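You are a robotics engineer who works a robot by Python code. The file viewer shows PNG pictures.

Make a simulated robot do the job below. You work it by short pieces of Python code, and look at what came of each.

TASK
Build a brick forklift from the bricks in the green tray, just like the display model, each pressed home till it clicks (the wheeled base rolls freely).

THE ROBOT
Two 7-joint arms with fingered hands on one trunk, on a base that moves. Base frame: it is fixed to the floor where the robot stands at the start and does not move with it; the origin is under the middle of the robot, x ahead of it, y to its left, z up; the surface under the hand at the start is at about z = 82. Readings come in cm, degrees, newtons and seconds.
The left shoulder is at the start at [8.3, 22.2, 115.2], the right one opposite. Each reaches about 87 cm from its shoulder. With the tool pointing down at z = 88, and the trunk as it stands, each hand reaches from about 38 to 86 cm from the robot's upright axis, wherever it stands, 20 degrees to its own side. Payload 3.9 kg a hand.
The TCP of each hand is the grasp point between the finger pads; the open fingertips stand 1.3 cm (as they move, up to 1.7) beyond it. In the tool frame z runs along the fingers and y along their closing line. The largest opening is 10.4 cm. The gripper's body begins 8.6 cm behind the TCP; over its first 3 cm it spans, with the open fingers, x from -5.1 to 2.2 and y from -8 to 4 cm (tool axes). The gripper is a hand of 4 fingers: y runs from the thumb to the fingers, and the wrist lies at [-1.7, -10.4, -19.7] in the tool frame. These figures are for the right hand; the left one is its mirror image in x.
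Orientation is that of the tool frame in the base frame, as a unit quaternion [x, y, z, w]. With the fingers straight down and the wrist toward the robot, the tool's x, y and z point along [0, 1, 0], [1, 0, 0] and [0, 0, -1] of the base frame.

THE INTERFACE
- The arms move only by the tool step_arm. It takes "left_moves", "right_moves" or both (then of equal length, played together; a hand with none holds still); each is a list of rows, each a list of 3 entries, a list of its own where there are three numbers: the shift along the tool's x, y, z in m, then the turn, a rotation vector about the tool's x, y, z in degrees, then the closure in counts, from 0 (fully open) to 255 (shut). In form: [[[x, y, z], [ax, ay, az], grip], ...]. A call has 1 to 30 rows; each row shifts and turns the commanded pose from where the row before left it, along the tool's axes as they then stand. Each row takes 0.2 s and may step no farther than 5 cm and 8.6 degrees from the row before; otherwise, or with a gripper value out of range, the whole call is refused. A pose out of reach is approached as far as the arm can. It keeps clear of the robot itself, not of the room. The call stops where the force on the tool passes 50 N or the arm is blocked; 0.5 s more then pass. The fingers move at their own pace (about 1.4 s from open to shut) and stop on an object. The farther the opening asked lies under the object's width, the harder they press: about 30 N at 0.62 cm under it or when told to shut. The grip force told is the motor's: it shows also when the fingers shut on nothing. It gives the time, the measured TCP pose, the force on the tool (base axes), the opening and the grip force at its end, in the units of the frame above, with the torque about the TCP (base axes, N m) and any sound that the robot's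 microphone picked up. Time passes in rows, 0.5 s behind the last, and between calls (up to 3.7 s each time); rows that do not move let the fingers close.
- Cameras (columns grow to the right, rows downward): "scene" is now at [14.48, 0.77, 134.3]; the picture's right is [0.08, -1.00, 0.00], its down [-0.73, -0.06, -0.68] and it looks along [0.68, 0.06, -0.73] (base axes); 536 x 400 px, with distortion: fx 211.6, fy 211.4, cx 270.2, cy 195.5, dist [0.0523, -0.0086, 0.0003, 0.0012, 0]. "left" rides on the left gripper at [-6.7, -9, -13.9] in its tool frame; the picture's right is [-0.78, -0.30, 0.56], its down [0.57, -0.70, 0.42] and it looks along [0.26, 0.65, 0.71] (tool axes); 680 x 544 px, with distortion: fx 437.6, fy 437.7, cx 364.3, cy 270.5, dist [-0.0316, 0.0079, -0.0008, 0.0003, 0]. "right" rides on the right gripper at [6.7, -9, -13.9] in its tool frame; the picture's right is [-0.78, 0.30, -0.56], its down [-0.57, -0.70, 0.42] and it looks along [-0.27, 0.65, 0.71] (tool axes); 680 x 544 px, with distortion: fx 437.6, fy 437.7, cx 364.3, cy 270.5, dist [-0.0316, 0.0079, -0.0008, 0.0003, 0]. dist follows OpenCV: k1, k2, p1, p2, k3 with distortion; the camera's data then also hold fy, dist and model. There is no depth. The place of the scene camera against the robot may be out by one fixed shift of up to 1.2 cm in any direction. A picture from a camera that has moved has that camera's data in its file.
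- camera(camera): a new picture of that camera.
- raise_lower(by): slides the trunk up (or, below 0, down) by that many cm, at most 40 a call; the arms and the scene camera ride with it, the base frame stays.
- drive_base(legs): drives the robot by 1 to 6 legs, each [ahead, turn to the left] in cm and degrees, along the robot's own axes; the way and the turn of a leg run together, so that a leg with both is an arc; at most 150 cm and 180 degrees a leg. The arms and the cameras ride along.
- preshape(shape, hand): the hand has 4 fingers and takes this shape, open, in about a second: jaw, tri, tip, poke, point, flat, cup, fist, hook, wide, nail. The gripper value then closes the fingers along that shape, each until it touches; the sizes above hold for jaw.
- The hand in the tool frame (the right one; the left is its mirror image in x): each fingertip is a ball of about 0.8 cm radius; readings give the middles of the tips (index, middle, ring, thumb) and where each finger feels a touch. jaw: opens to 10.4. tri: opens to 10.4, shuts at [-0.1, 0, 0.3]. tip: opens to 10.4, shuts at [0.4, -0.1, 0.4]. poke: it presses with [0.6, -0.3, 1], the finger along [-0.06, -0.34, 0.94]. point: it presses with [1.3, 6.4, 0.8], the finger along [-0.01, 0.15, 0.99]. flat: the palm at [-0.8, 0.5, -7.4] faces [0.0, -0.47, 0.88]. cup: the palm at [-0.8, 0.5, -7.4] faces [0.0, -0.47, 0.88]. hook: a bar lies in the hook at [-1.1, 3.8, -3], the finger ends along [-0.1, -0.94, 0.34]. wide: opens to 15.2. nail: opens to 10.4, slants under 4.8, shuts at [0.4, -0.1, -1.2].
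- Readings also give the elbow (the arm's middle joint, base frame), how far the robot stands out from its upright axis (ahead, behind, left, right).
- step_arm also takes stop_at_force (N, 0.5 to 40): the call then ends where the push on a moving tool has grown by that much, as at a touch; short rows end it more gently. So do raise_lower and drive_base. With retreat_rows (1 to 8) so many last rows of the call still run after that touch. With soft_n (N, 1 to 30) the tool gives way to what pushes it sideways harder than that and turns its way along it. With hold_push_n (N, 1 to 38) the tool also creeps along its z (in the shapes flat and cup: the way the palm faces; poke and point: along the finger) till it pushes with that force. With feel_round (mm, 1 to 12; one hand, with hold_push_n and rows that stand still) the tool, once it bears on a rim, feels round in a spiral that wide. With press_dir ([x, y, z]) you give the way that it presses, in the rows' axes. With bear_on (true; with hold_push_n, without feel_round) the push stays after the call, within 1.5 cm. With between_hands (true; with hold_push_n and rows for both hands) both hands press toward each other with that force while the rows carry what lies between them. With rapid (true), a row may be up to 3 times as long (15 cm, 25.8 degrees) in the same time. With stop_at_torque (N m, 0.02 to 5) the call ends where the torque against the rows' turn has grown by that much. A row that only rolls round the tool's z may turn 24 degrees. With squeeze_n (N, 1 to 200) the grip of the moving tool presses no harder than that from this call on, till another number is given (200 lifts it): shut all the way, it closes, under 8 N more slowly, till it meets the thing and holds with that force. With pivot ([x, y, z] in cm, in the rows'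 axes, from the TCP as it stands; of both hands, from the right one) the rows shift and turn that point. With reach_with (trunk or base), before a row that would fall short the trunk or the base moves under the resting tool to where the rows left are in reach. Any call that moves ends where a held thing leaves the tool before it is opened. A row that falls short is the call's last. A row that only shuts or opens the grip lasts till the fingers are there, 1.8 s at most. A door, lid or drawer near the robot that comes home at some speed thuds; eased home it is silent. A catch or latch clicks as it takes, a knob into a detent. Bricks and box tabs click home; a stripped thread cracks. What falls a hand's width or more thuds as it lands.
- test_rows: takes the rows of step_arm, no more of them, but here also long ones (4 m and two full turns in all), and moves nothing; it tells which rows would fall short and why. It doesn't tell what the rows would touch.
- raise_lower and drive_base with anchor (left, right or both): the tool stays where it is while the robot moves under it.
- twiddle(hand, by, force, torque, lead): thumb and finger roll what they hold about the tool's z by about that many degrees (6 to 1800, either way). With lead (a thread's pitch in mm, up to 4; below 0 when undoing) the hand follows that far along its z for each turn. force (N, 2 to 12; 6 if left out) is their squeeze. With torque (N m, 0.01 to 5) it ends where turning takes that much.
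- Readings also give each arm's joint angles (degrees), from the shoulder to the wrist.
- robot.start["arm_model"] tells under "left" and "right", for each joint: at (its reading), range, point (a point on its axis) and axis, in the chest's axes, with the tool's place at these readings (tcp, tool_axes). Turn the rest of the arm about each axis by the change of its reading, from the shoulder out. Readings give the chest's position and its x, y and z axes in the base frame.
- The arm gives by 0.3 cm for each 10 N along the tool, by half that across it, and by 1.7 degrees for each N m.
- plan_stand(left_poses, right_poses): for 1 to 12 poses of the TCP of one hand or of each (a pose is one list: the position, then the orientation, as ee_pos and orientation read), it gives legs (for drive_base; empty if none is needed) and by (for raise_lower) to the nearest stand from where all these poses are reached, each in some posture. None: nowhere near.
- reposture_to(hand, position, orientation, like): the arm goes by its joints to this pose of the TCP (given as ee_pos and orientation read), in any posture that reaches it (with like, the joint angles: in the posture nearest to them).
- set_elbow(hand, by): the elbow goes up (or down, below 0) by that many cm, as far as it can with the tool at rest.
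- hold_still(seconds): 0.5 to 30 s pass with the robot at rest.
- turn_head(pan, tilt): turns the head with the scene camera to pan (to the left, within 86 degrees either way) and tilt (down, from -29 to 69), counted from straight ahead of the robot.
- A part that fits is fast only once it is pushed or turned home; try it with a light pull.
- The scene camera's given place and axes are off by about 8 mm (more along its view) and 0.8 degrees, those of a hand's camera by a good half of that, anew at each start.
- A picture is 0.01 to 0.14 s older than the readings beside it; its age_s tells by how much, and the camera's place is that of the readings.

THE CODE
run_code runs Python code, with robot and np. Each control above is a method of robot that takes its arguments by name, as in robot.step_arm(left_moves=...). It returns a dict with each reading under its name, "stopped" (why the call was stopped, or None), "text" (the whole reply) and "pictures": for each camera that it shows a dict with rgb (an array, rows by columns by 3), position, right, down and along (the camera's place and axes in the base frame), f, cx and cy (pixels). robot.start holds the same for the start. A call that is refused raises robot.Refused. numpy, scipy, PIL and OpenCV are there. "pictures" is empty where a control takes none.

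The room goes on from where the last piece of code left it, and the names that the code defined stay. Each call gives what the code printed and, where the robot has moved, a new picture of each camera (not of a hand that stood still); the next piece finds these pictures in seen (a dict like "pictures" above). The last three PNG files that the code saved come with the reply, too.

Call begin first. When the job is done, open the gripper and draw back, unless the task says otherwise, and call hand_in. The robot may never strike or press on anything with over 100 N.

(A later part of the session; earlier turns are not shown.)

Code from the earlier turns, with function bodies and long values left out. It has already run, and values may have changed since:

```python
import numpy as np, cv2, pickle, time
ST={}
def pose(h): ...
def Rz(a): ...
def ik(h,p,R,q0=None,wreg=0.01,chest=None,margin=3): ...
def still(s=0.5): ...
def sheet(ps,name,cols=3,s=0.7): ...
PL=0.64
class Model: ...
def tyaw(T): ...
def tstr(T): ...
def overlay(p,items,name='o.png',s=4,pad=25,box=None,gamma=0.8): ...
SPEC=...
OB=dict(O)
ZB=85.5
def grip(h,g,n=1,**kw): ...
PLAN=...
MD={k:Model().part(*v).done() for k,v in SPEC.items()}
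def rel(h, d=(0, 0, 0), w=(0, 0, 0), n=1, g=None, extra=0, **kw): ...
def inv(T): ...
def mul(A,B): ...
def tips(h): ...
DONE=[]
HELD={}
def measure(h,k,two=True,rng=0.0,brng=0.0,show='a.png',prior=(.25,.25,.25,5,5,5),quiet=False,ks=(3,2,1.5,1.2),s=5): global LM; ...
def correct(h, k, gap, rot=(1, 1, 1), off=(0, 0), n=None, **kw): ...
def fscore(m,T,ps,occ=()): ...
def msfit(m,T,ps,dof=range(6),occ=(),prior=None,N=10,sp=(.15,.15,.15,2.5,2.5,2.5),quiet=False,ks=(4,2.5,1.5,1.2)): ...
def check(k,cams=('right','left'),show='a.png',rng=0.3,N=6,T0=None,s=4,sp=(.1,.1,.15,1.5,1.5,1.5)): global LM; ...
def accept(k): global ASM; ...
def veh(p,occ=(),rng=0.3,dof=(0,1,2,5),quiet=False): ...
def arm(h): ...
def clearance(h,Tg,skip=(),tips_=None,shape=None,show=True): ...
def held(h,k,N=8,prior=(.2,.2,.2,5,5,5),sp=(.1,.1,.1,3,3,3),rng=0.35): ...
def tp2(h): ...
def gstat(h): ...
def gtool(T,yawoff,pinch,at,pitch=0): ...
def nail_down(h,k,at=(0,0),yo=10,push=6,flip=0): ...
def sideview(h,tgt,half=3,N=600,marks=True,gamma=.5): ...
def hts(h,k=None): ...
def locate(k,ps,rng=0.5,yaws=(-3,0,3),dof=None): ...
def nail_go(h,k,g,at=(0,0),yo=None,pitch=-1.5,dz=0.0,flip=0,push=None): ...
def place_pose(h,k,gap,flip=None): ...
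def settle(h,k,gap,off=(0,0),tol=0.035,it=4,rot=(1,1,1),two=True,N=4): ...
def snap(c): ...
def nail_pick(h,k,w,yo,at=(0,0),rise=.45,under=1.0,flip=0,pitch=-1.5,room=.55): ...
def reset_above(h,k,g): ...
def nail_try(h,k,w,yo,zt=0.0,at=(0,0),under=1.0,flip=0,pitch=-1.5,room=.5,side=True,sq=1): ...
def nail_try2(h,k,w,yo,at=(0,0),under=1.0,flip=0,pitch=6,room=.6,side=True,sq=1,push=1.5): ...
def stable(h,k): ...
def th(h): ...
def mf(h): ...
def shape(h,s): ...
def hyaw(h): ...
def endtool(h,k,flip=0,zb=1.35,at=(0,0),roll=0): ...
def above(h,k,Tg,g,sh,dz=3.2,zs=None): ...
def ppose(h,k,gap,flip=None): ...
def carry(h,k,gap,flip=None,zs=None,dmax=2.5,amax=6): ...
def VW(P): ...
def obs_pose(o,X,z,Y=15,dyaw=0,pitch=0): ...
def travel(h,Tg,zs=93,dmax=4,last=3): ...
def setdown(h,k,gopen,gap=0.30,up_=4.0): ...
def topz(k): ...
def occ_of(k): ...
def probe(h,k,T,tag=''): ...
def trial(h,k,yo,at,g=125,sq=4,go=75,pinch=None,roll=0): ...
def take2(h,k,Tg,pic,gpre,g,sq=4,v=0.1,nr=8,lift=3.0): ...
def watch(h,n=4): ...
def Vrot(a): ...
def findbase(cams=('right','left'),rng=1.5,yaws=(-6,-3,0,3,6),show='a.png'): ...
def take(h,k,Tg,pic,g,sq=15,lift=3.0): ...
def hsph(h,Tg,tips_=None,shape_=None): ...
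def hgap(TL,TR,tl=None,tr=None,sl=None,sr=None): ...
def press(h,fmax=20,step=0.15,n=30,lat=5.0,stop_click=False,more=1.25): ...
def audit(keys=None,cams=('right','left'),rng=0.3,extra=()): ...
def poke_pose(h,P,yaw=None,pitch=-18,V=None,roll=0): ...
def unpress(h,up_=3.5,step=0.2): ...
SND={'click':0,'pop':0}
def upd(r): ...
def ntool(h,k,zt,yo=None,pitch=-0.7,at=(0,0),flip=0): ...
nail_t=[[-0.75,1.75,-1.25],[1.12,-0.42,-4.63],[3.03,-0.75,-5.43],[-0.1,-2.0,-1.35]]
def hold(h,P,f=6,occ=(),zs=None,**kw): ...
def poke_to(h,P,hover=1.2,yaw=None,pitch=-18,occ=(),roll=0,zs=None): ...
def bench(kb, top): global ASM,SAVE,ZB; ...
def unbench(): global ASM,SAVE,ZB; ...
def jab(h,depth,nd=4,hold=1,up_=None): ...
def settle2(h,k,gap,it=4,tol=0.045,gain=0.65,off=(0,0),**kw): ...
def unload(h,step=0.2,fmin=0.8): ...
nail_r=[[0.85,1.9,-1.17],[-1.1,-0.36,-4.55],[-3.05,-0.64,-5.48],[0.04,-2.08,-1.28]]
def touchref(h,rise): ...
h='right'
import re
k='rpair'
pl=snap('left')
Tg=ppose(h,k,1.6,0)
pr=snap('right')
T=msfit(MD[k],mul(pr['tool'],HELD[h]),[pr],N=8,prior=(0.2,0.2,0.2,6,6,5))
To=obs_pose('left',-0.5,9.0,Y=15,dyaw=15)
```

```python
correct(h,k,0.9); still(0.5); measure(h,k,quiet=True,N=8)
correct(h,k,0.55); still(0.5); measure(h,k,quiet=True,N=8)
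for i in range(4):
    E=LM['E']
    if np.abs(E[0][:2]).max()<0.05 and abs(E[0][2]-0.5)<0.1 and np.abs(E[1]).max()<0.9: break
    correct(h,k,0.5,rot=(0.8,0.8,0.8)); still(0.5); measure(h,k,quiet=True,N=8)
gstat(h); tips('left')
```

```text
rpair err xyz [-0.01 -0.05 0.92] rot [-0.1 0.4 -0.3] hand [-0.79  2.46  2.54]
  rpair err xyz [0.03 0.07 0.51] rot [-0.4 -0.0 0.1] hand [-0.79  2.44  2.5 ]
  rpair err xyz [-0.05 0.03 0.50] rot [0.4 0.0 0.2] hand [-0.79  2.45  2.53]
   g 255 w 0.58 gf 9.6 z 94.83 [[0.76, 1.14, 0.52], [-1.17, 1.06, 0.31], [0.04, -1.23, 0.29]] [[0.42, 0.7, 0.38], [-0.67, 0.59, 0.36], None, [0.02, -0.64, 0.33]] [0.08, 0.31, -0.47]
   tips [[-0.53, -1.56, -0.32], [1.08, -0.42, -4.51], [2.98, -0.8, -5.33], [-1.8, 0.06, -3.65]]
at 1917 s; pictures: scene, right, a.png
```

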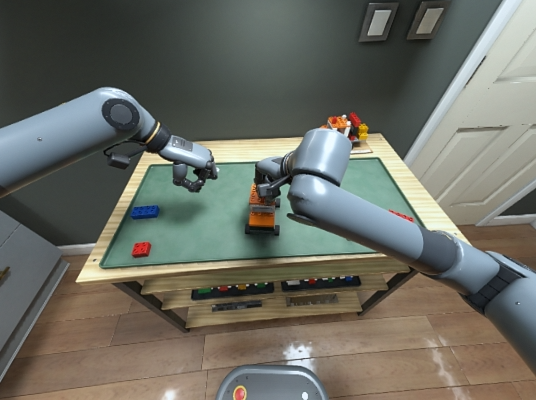

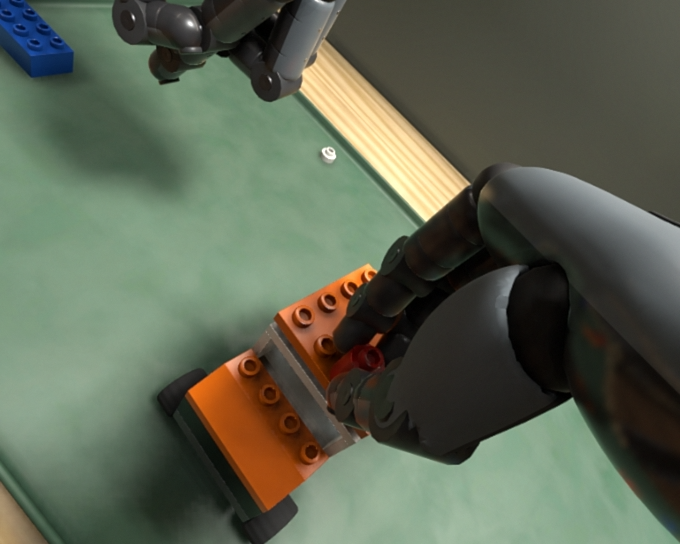

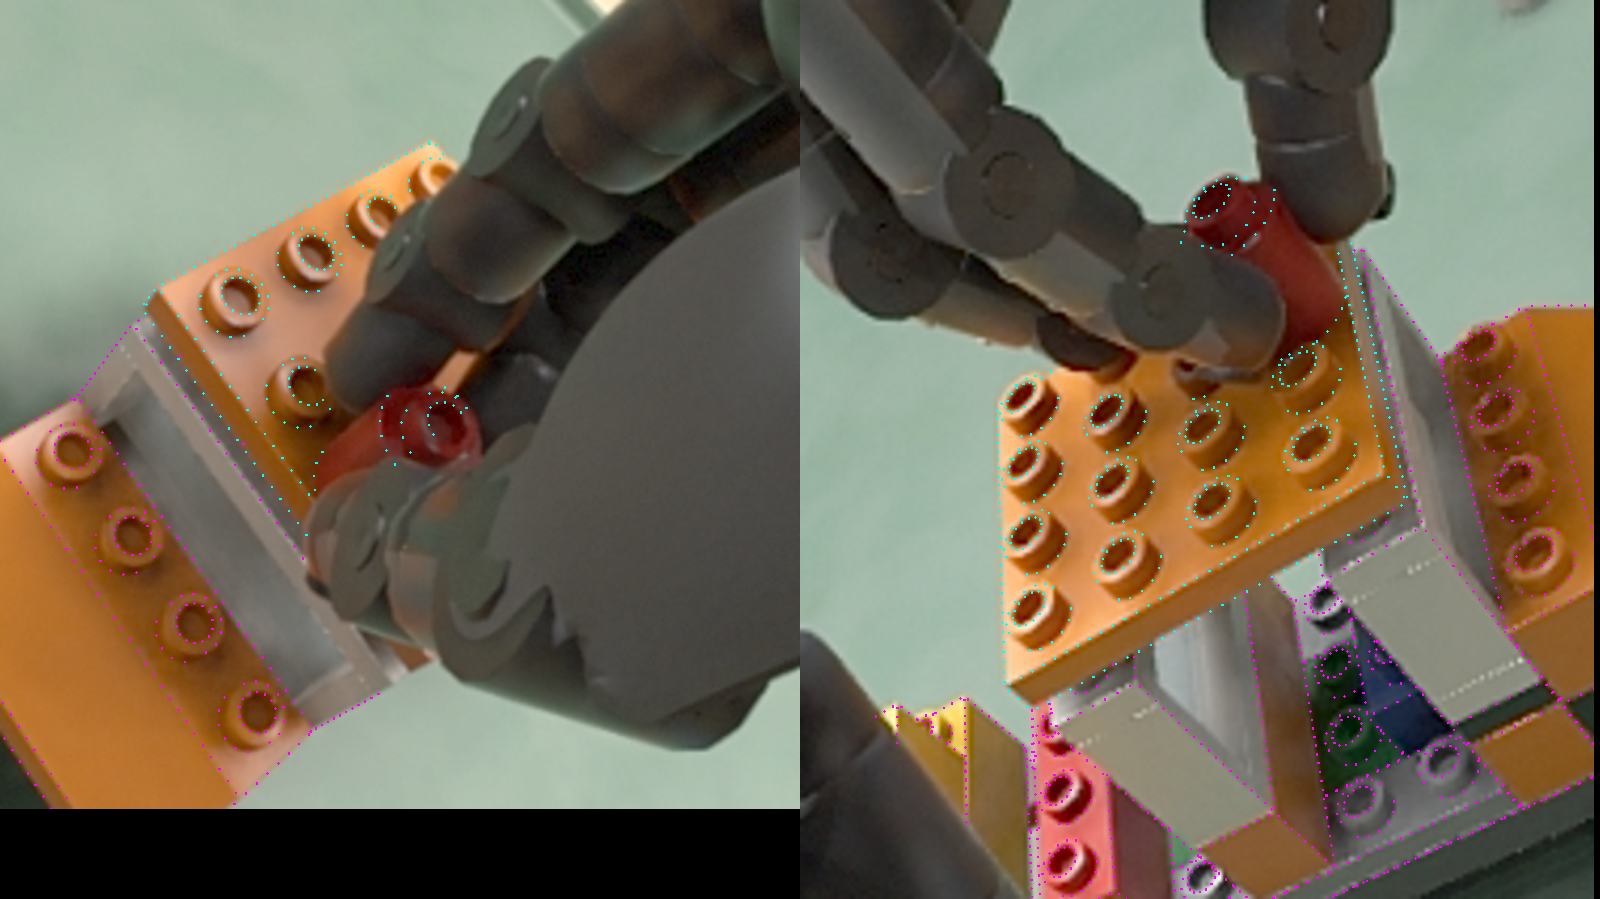

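```python
press(h,fmax=1.6,step=0.06,n=10)
measure(h,k,quiet=True,N=8)
gstat(h)
```

```text
press 94.83:0.1 94.86:0.1 94.86:0.6 94.81:1.7
  rpair err xyz [-0.02 0.00 0.39] rot [0.3 -0.3 -0.0] hand [-0.81  2.45  2.49]
   g 255 w 0.61 gf 9.8 z 94.81 [[0.81, 0.97, 0.49], [-1.03, 0.93, 0.3], [0.04, -1.23, 0.29]] [[0.32, 0.6, 0.41], [-0.72, 0.59, 0.36], None, [-0.03, -0.64, 0.26]] [0.28, 0.39, 1.71]
at 1920 s; pictures: scene, a.png
```

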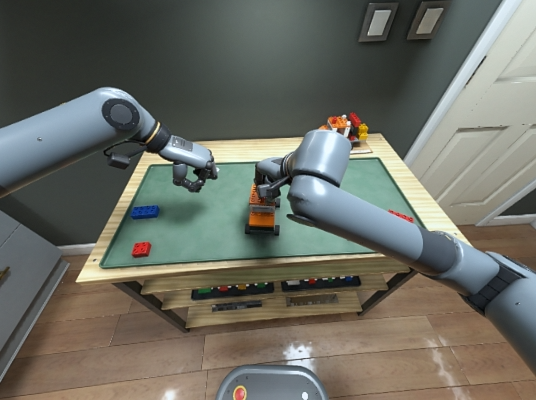

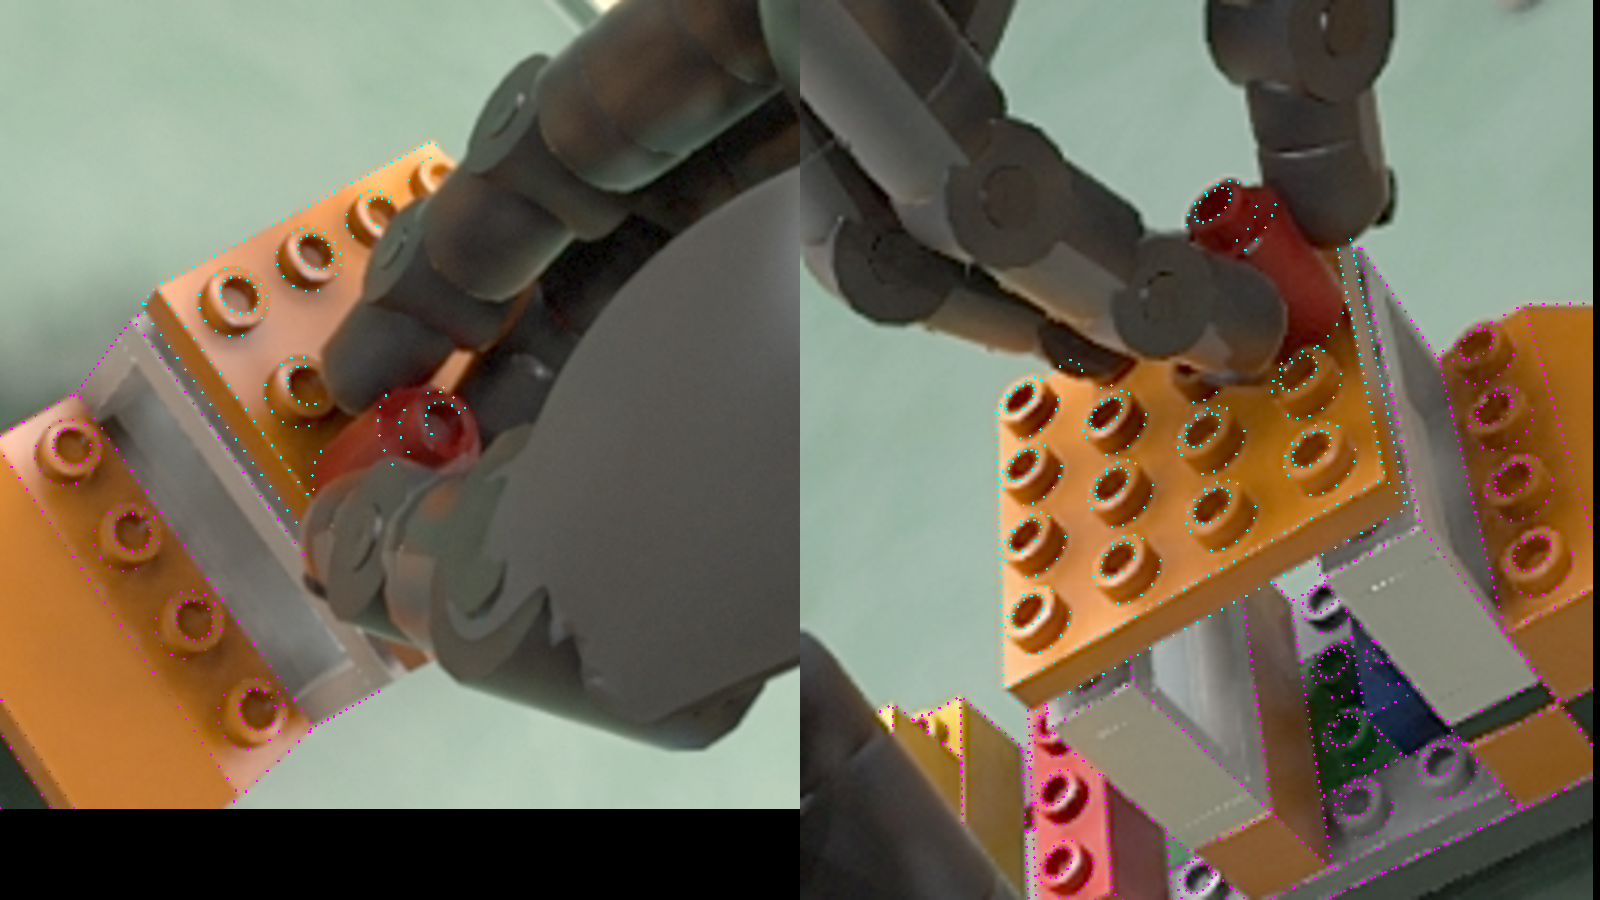

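```python
unload(h,step=0.08)
grip(h,225,n=3); grip(h,185,n=3); gstat(h)
rel(h,(0,0,4),n=5); still(0.5)
check(k,T0=LM['T'],show=None)
rel(h,(0,0,3),n=2)
shape(h,'poke'); still(1.5); tips(h)
poke_to(h,(0,0,7.04+0.38+0.05),hover=1.0,occ=occ_of(k) if isinstance(occ_of(k),list) else [occ_of(k)],zs=99)
check(k,T0=LM['T'])
```

```text
unload 0.9 0.0
   g 185 w 2.94 gf 0.1 z 94.89 [[0.86, 2.21, 0.38], [-1.08, 2.21, 0.42], [0.05, -2.36, 0.3]] None [0.03, 0.12, -0.17]
  veh right [51.37 10.16 85.44] yaw 15.13 up [0.000 0.000] score 0.62 n 487
  veh left [51.32 10.21 85.59] yaw 15.36 up [0.000 0.000] score 0.63 n 1392
  msfit [-0.01 0.01 6.80] yaw 0.06 up [-0.003 -0.011] score 0.69 n 1055
  rpair err xyz [-0.01 0.01 0.40] rot [0.6 -0.2 0.1]
   tips [[0.66, -0.03, 0.3], [-1.09, -0.36, -4.56], [-3.05, -0.67, -5.41], [0.69, -0.3, -3.94]]
   >> ["stopped in row 1 (right hand): the force on the tool changed by as much as was asked; the commanded pose now lies on the row's line, as far along as the tool got"]
   tip at [-0.07 -0.01  7.82] F [0.16, 0.44, 0.87]
  veh right [51.38 10.20 85.56] yaw 15.12 up [0.000 0.000] score 0.58 n 1211
  veh left [51.30 10.20 85.59] yaw 15.29 up [0.000 0.000] score 0.63 n 1397
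  msfit [-0.00 -0.00 6.76] yaw -0.01 up [-0.001 0.004] score 0.65 n 826
  rpair err xyz [-0.00 -0.00 0.36] rot [-0.2 -0.1 -0.0]
at 1936 s; pictures: scene, right, a.png
```

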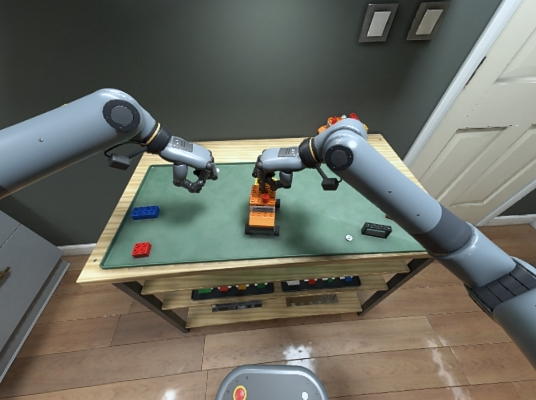

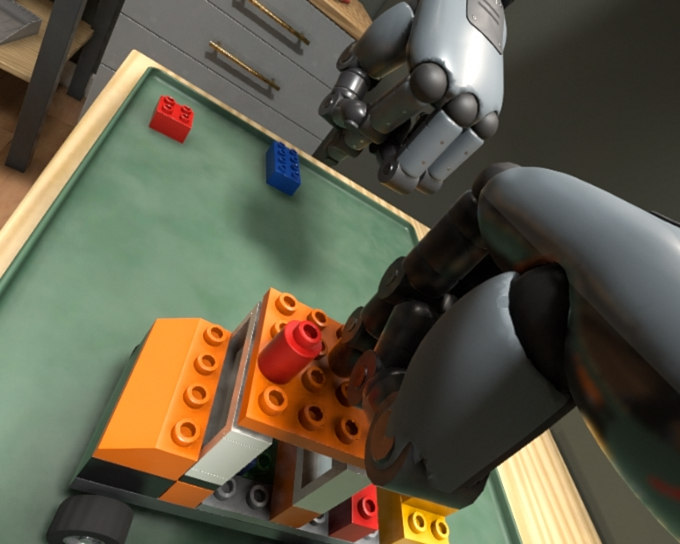

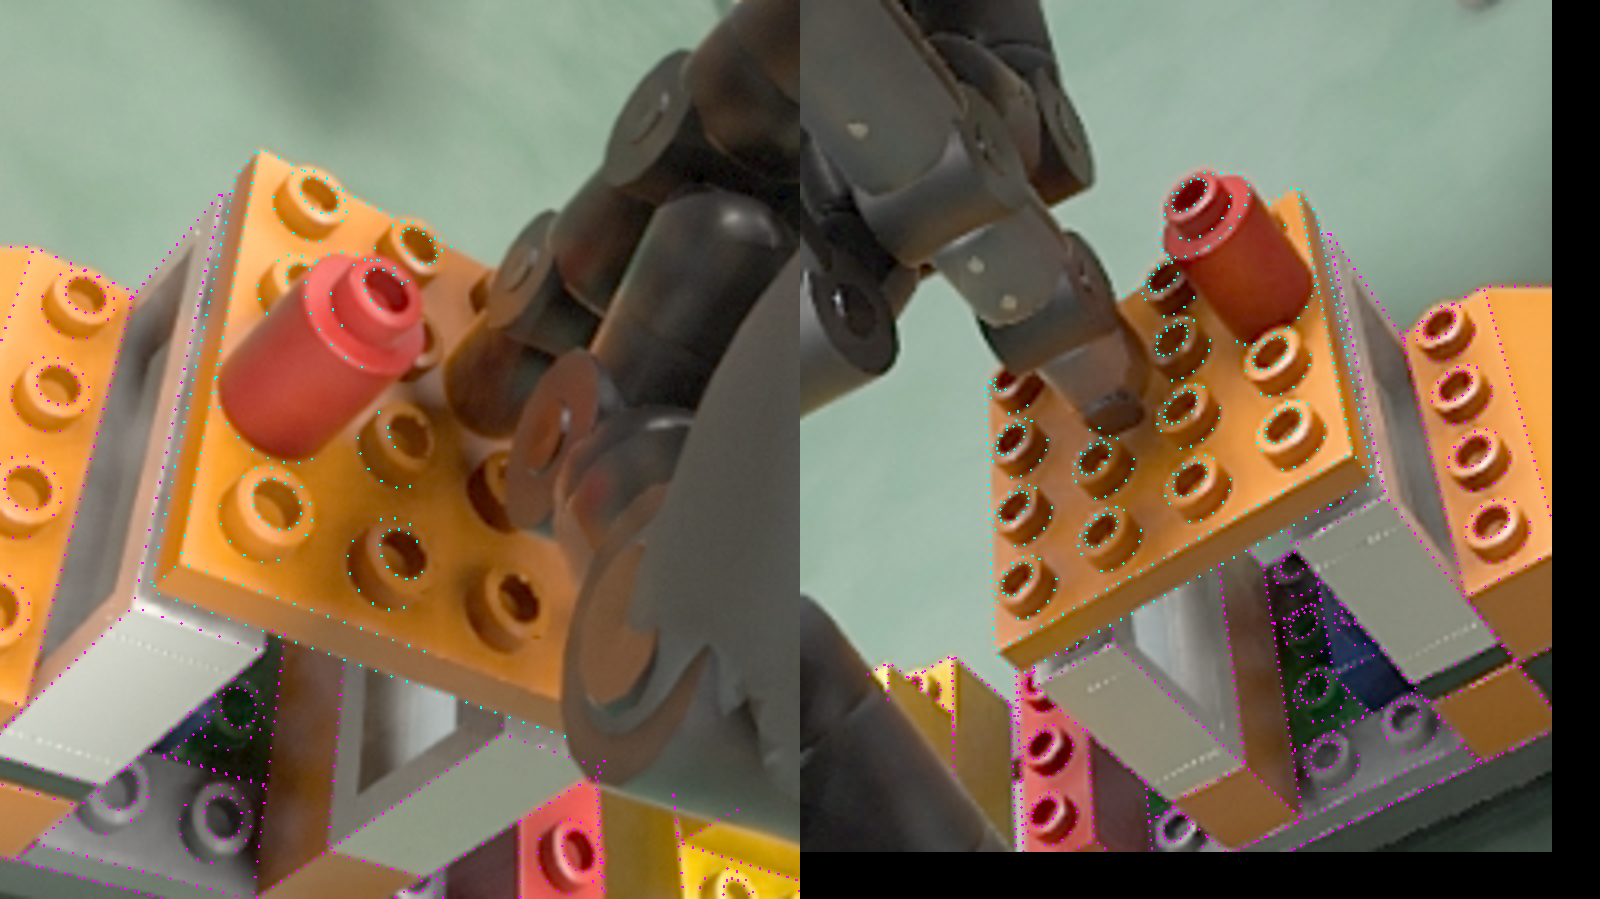

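```python
press(h,fmax=12,step=0.12,n=20,lat=3.5,stop_click=True)
gstat(h)
check(k,T0=LM['T'])
print(SND,OB['base'][0])
```

```text
press 94.43:3.6 94.39:5.2 94.39:7.6 93.97:3.6 94.02:5.8(-0.8,2.4) 94.12:7.2(-0.8,3.5) 93.98:9.1(-1.1,2.9) 93.97:11.0(-0.9,3.6) 93.96:12.9(-0.4,1.8)
   g 0 w 0.01 gf 0.1 z 93.96 [[0.56, -0.67, 0.01], [0.76, -0.46, -4.0]] [[0.88, -0.71, 0.68], None, None, None] [-0.44, 1.82, 12.88]
  veh right [51.32 10.16 85.59] yaw 15.03 up [0.000 0.000] score 0.58 n 1177
  veh left [51.31 10.11 85.57] yaw 15.29 up [0.000 0.000] score 0.63 n 1383
  msfit [-0.00 -0.00 6.72] yaw 0.02 up [-0.003 -0.003] score 0.64 n 803
  rpair err xyz [-0.00 -0.00 0.32] rot [0.2 -0.2 0.0]
{'click': 17, 'pop': 2} [51.31 10.13 85.5 ]
at 1944 s; pictures: scene, right, a.png
```

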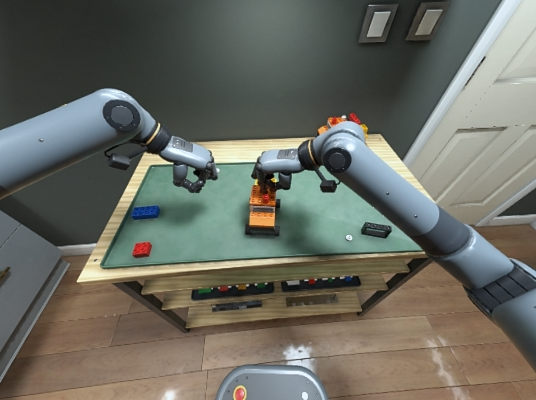

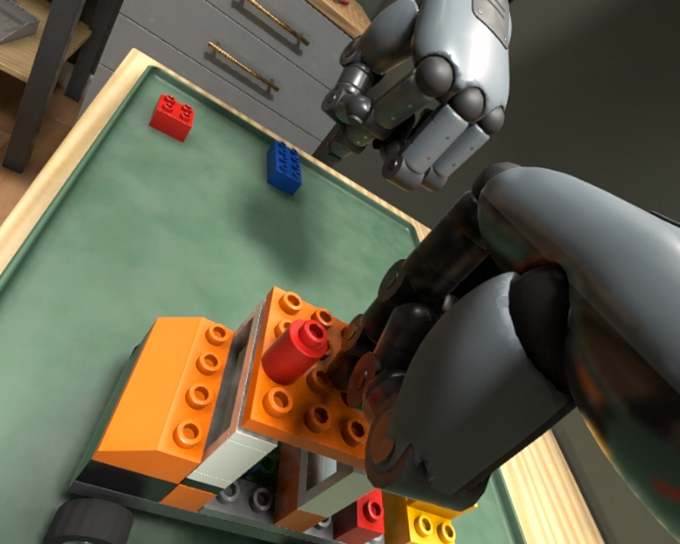

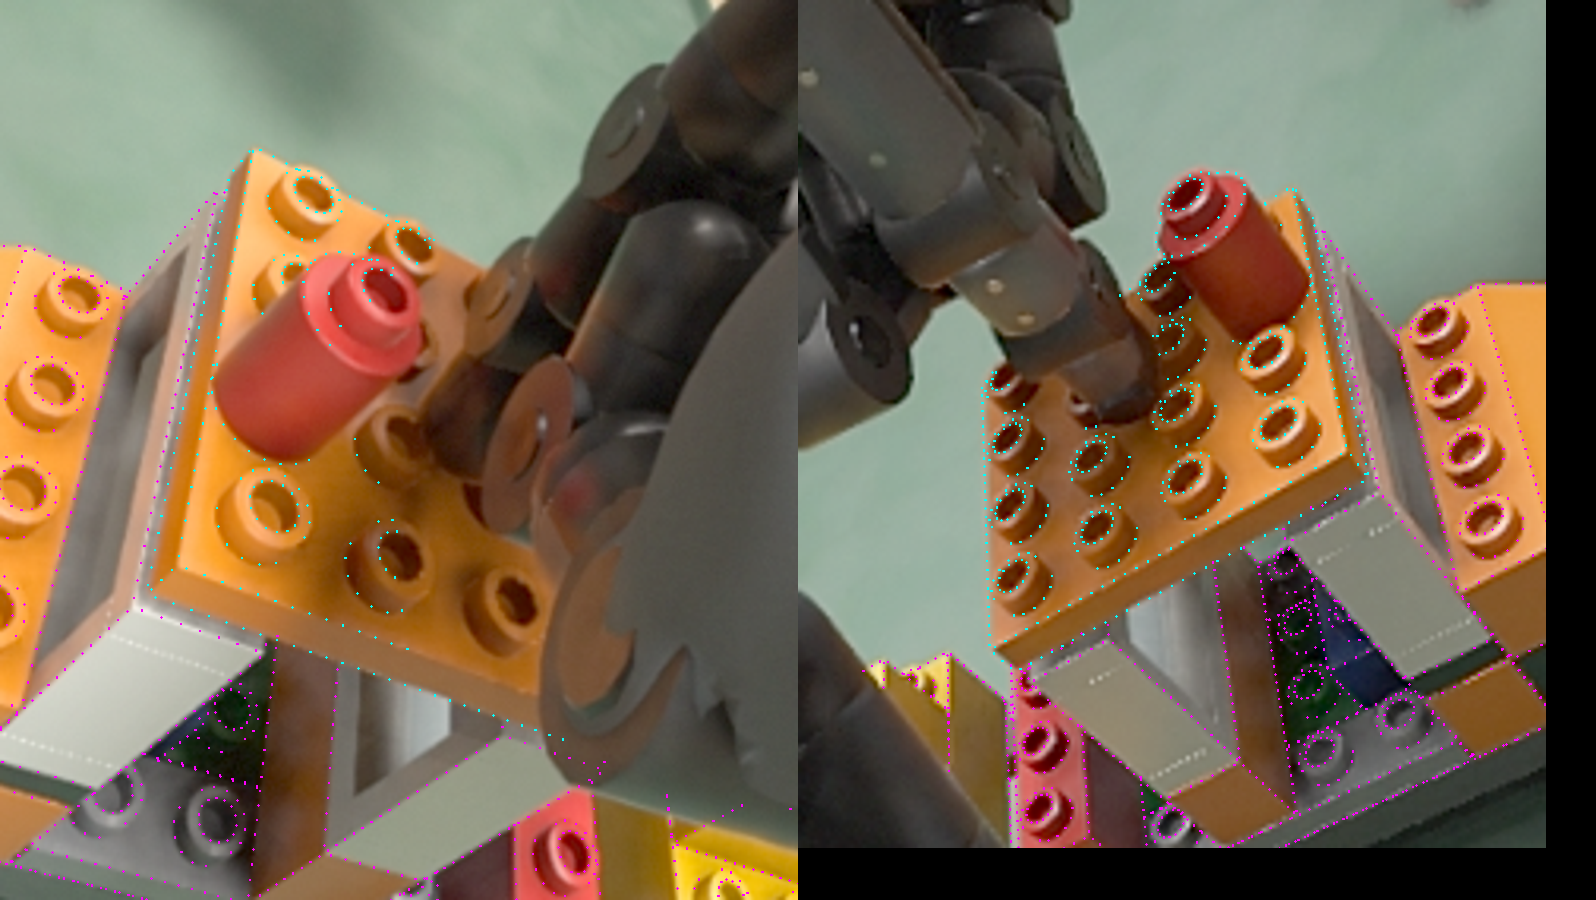

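```python
press(h,fmax=26,step=0.12,n=24,lat=4.5,stop_click=True)
gstat(h)
check(k,T0=LM['T'])
print(SND,OB['base'][0])
```

```text
>> ['heard: click']
   press 94.04:14.1 93.94:16.0(-0.7,2.1) 93.93:17.2 93.96:18.8 93.86:18.2 93.72:19.9 93.80:21.9 93.68:21.8 CLICK
   g 0 w 0.01 gf 0.0 z 93.68 [[0.57, -0.62, -0.01], [0.68, -0.42, -4.1]] [[1.0, -0.63, 0.82], None, None, None] [-0.17, 0.94, 21.84]
  veh right [51.32 10.17 85.48] yaw 15.10 up [0.000 0.000] score 0.58 n 1180
  veh left [51.26 10.16 85.51] yaw 15.29 up [0.000 0.000] score 0.63 n 1381
  msfit [0.09 -0.10 6.47] yaw -2.58 up [0.094 0.060] score 0.33 n 756
  rpair err xyz [0.09 -0.10 0.07] rot [-3.5 5.3 -2.4]
{'click': 18, 'pop': 2} [51.29 10.16 85.5 ]
at 1952 s; pictures: scene, right, a.png
```

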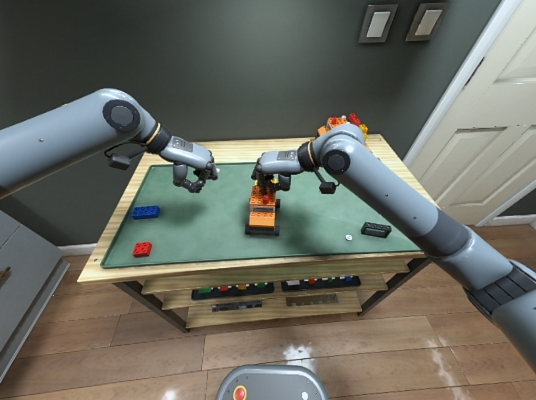

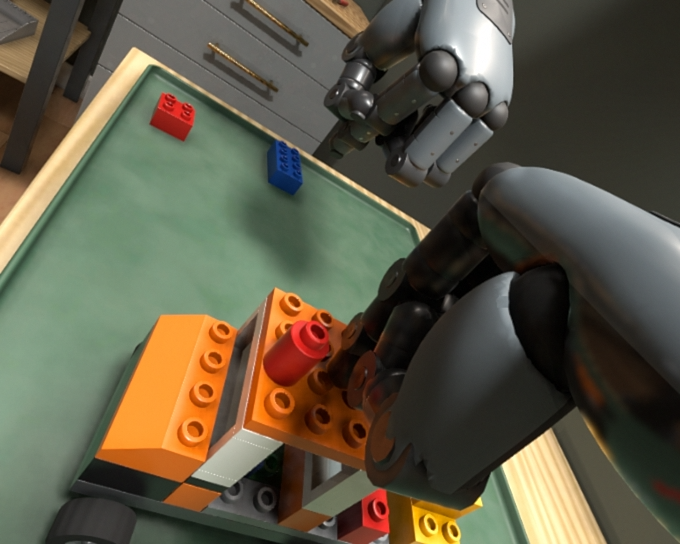

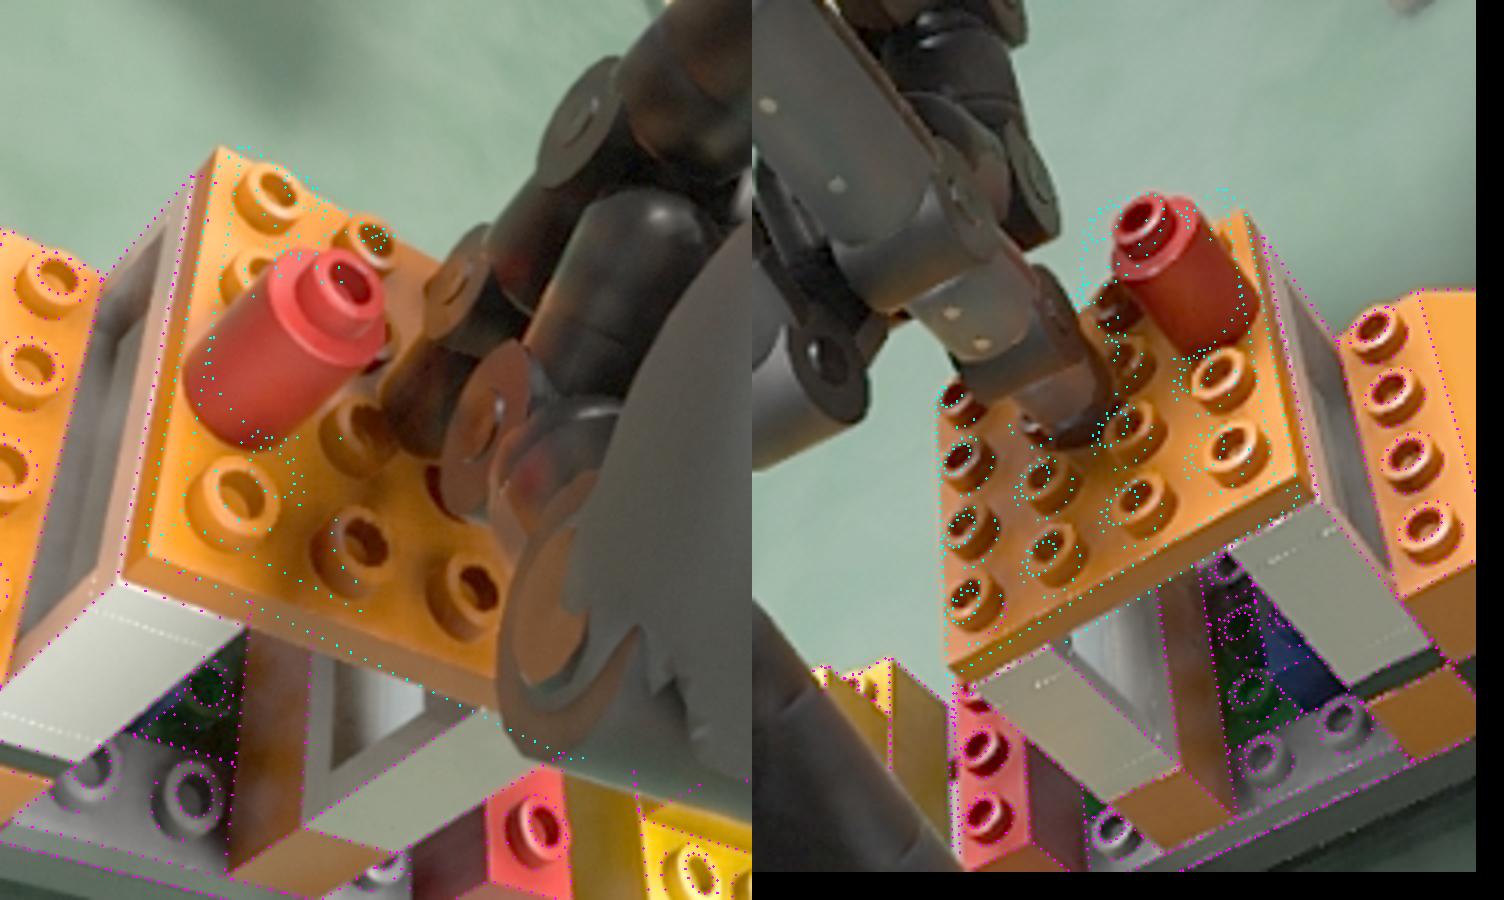

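```python
check(k,show=None)
press(h,fmax=28,step=0.12,n=10,lat=4.5)
check(k)
print(SND,OB['base'][0])
```

```text
veh right [51.32 10.17 85.48] yaw 15.09 up [0.000 0.000] score 0.58 n 1174
  veh left [51.26 10.16 85.51] yaw 15.29 up [0.000 0.000] score 0.64 n 1354
  msfit [-0.01 -0.00 6.41] yaw -0.20 up [0.002 0.002] score 0.64 n 803
  rpair err xyz [-0.01 -0.00 0.01] rot [-0.1 0.1 -0.2]
   press 93.68:23.2 93.67:24.9 93.71:28.0(-0.4,1.8) 93.66:28.7(-1.2,3.4)
  veh right [51.30 10.19 85.59] yaw 15.10 up [0.000 0.000] score 0.59 n 1146
  veh left [51.29 10.19 85.60] yaw 15.30 up [0.000 0.000] score 0.64 n 1353
  msfit [-0.02 -0.01 6.41] yaw -0.23 up [0.002 0.003] score 0.63 n 807
  rpair err xyz [-0.02 -0.01 0.01] rot [-0.2 0.1 -0.2]
{'click': 18, 'pop': 2} [51.29 10.19 85.5 ]
at 1956 s; pictures: scene, a.png
```

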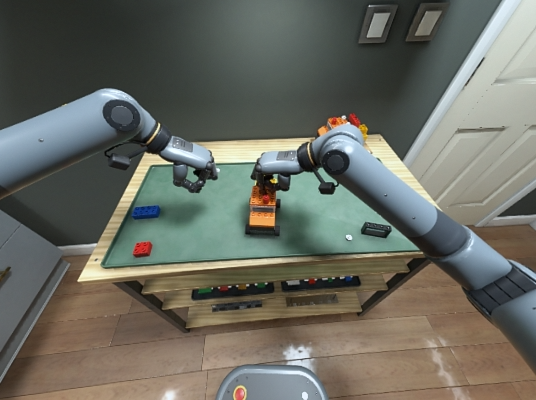

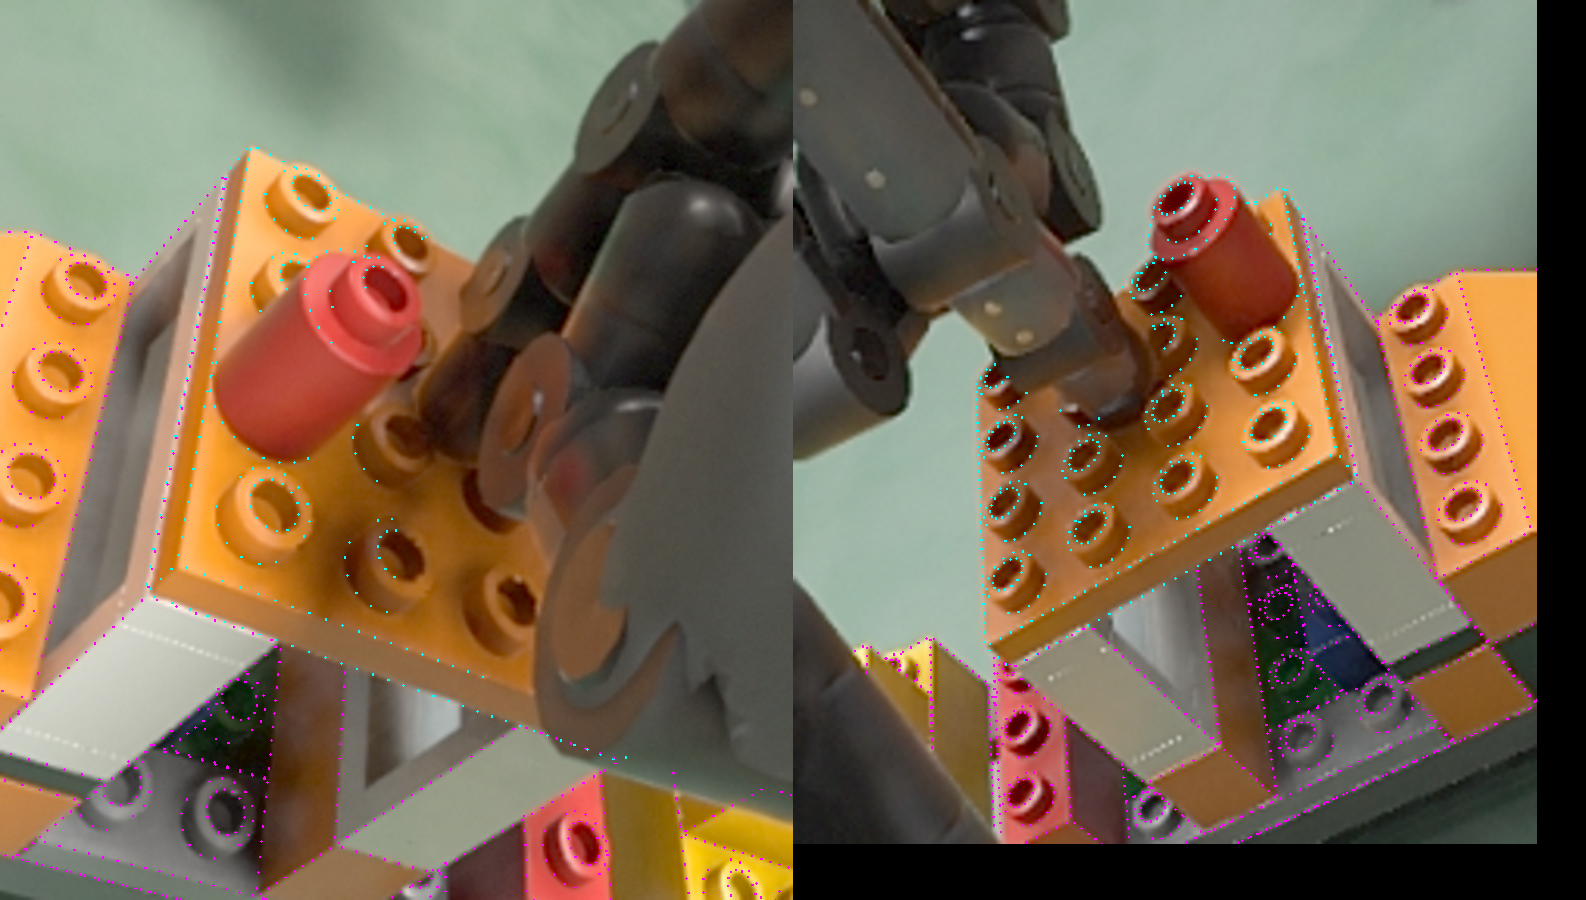

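```python
def ease(h,step=0.15,fmin=0.8,gain=0.02):
    out=[]
    for i in range(30):
        F=np.array(ST[h+'_mean force'])
        if F[2]<fmin: break
        d=np.clip(F[:2]*gain,-0.08,0.08) if np.hypot(*F[:2])>1.0 else np.zeros(2)
        rel(h,(d[0],d[1],step),extra=2)
        F=np.array(ST[h+'_mean force']); out.append('%.1f(%.1f,%.1f)%s'%(F[2],F[0],F[1],'*' if 'heard' in ST['text'] else ''))
    print('   ease',' '.join(out))
ease(h)
rel(h,(0,0,1),n=3); rel(h,(0,0,3),n=3); still(0.5)
DONE.append('roof'); OB.pop('roof',None); accept('redround')
audit(['winA','winB','roof','redround','slope'])
print(SND)
```

```text
ease 26.1(-0.9,3.9) 25.4(-1.0,2.6) 21.9(-0.7,2.1) 20.0(-0.5,1.4) 16.6(-0.8,2.2) 15.3(-0.4,1.6) 11.7(-0.3,1.8) 10.3(-0.3,1.2) 7.2(0.0,0.1) 5.4(0.3,-0.1) 2.2(0.1,0.0) 1.1(0.5,0.5) 1.6(0.3,-1.0) 1.1(0.9,-0.7) 0.2(0.2,-0.9)
done: ['blue12', 'forkC', 'orangeR', 'black24', 'slope', 'green', 'forkL', 'orangeL', 'redA', 'yellow24', 'yellow22', 'black14', 'winA', 'winB', 'roof', 'redround']
  veh right [51.46 10.13 85.59] yaw 15.14 up [0.000 0.000] score 0.59 n 1581
  veh left [51.38 10.25 85.51] yaw 15.26 up [0.000 0.000] score 0.66 n 1992
  winA      [-0.01 -0.02  0.06] [-0.4  0.4 -0.2] score 0.76 n 196
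  winB      [ 0.   -0.03 -0.01] [-0.7 -0.2 -0.1] score 0.84 n 103
  roof      [-0.   -0.    0.01] [-0.1 -0.1 -0. ] score 0.69 n 1104
  redround  [0.02 0.03 0.01] [ 0.8 -1.   0. ] score 0.66 n 119
  slope     [-0.   -0.   -0.02] [0.1 0.  0. ] score 0.72 n 597
{'click': 18, 'pop': 2}
at 1972 s; pictures: scene, right
```

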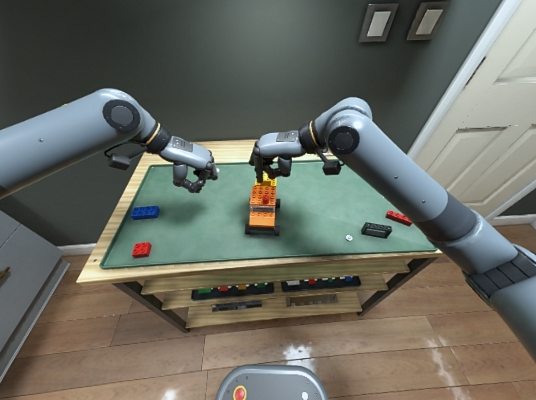

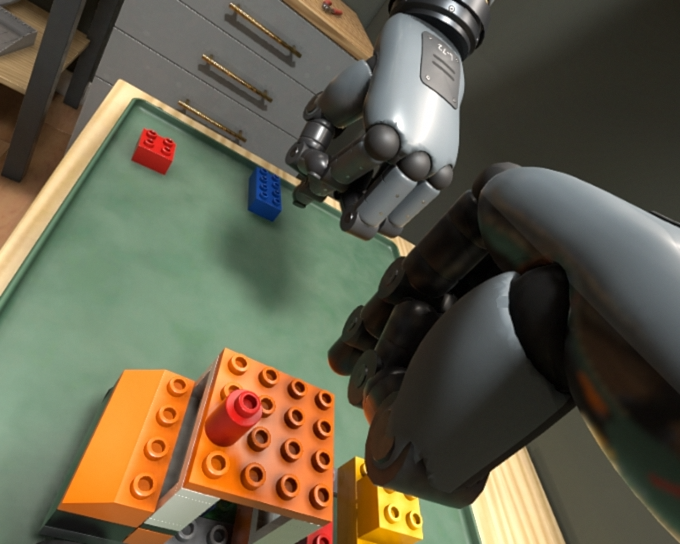

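```python
import dis
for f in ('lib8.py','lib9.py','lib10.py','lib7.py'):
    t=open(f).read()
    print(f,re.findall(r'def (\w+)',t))
def show(fn):
    out=[]
    for i in dis.get_instructions(fn):
        if i.opname in ('RESUME','PRECALL','PUSH_NULL','CACHE','POP_TOP'): continue
        out.append((i.argrepr or i.opname) if i.opname.startswith(('LOAD','BINARY_OP','COMPARE')) else i.opname+(':'+i.argrepr if i.argrepr else ''))
    print(fn.__name__,' '.join(out).replace('NULL + ',''))
show(ntool); show(touchref)
print(nail_t, nail_r)
```

```text
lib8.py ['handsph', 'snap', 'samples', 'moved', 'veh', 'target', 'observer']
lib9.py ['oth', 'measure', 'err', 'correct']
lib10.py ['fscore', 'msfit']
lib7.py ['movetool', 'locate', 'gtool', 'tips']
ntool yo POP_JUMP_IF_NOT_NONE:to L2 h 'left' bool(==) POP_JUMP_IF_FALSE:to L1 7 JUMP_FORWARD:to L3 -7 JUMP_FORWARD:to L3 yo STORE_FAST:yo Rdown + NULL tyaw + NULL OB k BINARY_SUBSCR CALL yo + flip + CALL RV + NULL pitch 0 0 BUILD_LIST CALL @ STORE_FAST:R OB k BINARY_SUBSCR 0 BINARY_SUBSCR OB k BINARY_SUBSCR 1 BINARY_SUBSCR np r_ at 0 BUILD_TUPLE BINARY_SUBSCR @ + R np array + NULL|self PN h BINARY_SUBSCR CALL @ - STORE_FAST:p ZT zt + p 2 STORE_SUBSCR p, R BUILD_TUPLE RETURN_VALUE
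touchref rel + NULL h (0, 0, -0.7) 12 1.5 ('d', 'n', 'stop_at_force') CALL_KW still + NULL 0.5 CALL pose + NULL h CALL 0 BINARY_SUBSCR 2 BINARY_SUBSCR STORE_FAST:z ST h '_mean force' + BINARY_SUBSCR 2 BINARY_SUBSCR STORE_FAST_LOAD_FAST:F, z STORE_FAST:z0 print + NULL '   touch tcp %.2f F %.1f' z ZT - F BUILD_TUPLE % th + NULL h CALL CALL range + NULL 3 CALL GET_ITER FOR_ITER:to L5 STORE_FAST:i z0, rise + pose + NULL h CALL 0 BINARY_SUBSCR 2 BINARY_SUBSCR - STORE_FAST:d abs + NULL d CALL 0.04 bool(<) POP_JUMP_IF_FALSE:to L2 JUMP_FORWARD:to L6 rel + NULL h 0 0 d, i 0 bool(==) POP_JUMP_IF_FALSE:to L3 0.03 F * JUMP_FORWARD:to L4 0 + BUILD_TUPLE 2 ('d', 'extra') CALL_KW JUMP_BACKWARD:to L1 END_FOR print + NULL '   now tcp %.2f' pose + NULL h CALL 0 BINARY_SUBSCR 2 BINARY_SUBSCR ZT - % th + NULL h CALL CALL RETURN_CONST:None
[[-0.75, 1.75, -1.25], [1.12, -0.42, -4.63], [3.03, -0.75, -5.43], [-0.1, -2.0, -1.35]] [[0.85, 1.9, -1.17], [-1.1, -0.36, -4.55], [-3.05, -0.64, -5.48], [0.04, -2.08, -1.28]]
at 1972 s; pictures: none, as the robot has not moved
```

```python
h='right';k='whiteR'
for yw in (20,40,60,80):
    OB[k]=(OB[k][0],Rz(yw))
    Tg=ntool(h,k,0,yo=-8,pitch=-1.2)
    print(yw); clearance(h,Tg,skip=(k,),tips_=nail_r,shape='nail')
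```

```text
20
   clear [(-1.85, 'rim'), (-0.91, 'winK'), (8.52, 'redB')]
40
   clear [(-1.64, 'rim'), (-0.47, 'winK'), (9.2, 'redB')]
60
   clear [(-0.97, 'rim'), (0.05, 'winK'), (9.93, 'redB')]
80
   clear [(0.08, 'rim'), (0.99, 'winK'), (10.44, 'redB')]
at 1972 s; pictures: none, as the robot has not moved
```

```python
h='right';k='winK'
Tg=endtool(h,k,0,zb=2.0)
rel(h,(0,0,1.5),n=1)
pic=above(h,k,Tg,60,'tip',dz=4.0,zs=99)
Tg=endtool(h,k,0,zb=2.0)
tips(h); clearance(h,Tg,skip=(k,))
```

```text
winK [56.04 -20.08 82.23] yaw 6.95 up [0.000 0.000] score 0.57 n 283
right t 1979.0 p [ 56.62 -20.36  88.58] yaw 89.7 z [0.006, -0.002, -1.0] F [0.0, -0.3, -0.2] M [0.0, -0.01, -0.01] w 7.74 gf 0.1 stop None
   tips [[1.11, 4.68, 0.34], [-1.05, -0.33, -4.62], [-3.05, -0.67, -5.41], [-0.06, -4.91, 0.27]]
   clear [(2.02, 'whiteR'), (4.89, 'redB'), (18.57, 'base')]
at 1979 s; pictures: scene, right, a.png
```

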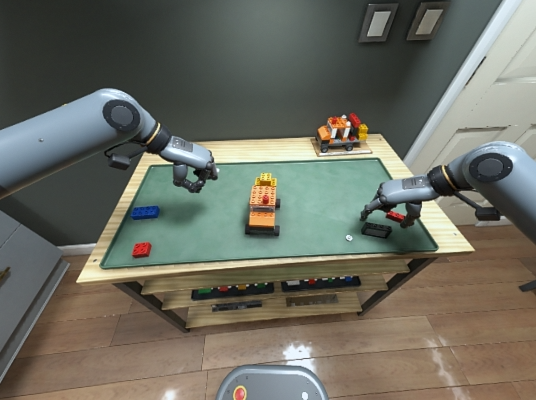

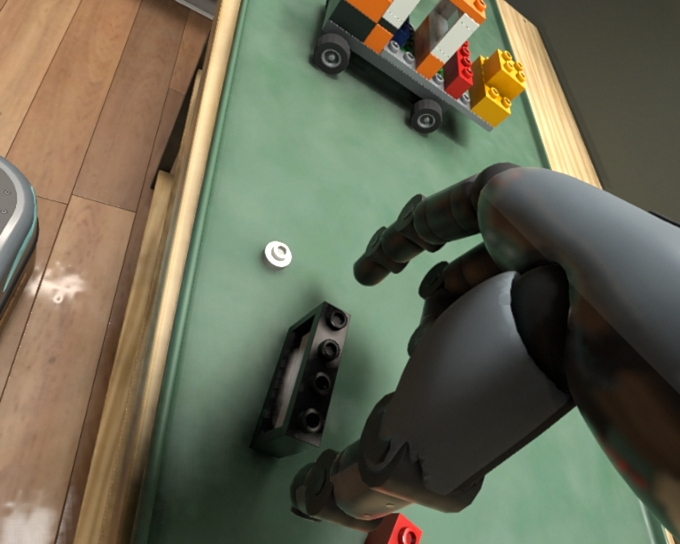

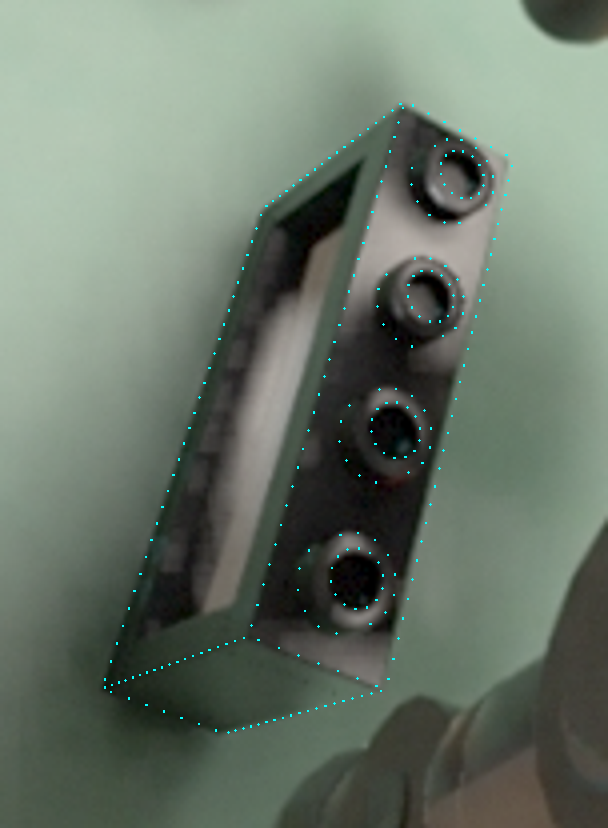

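```python
take(h,k,Tg,pic,165,sq=15)
Tp=ppose(h,k,0)
clearance(h,Tp,skip=(k,))
To=obs_pose('left',4.5,7.0,Y=15,dyaw=10)
print(hgap(To,ppose(h,k,2)), ik('left',To[0],To[1])[1])
```

```text
heights [2.03 7.01 7.8  2.14] [0.21, -0.1, -0.06]
   closed [1.3, 0.3, -0.1] 14.9 [1.99 7.58 8.3  2.1 ]
   g 165 w 5.81 gf 15.0 z 87.82 [[0.99, 3.52, 0.39], [0.07, -3.9, 0.35]] [[0.88, 3.0, 0.4], None, None, [0.16, -3.39, 0.28]] [0.14, -0.14, 0.25]
  msfit [55.96 -20.08 85.33] yaw 7.08 up [0.002 0.004] score 0.53 n 237
   in hand [ 0.51 -0.06  2.37] tilt 0.1 0.2 w 5.81 15.0
   slid -0.02
   place yaw 97 [57.29 11.85 90.43]
   clear [(0.99, '*redA'), (1.37, '*roof'), (1.5, '*winB')]
   place yaw 97 [57.29 11.85 92.43]
4.488446304429848 0.014462375758815276
at 1984 s; pictures: scene, right
```

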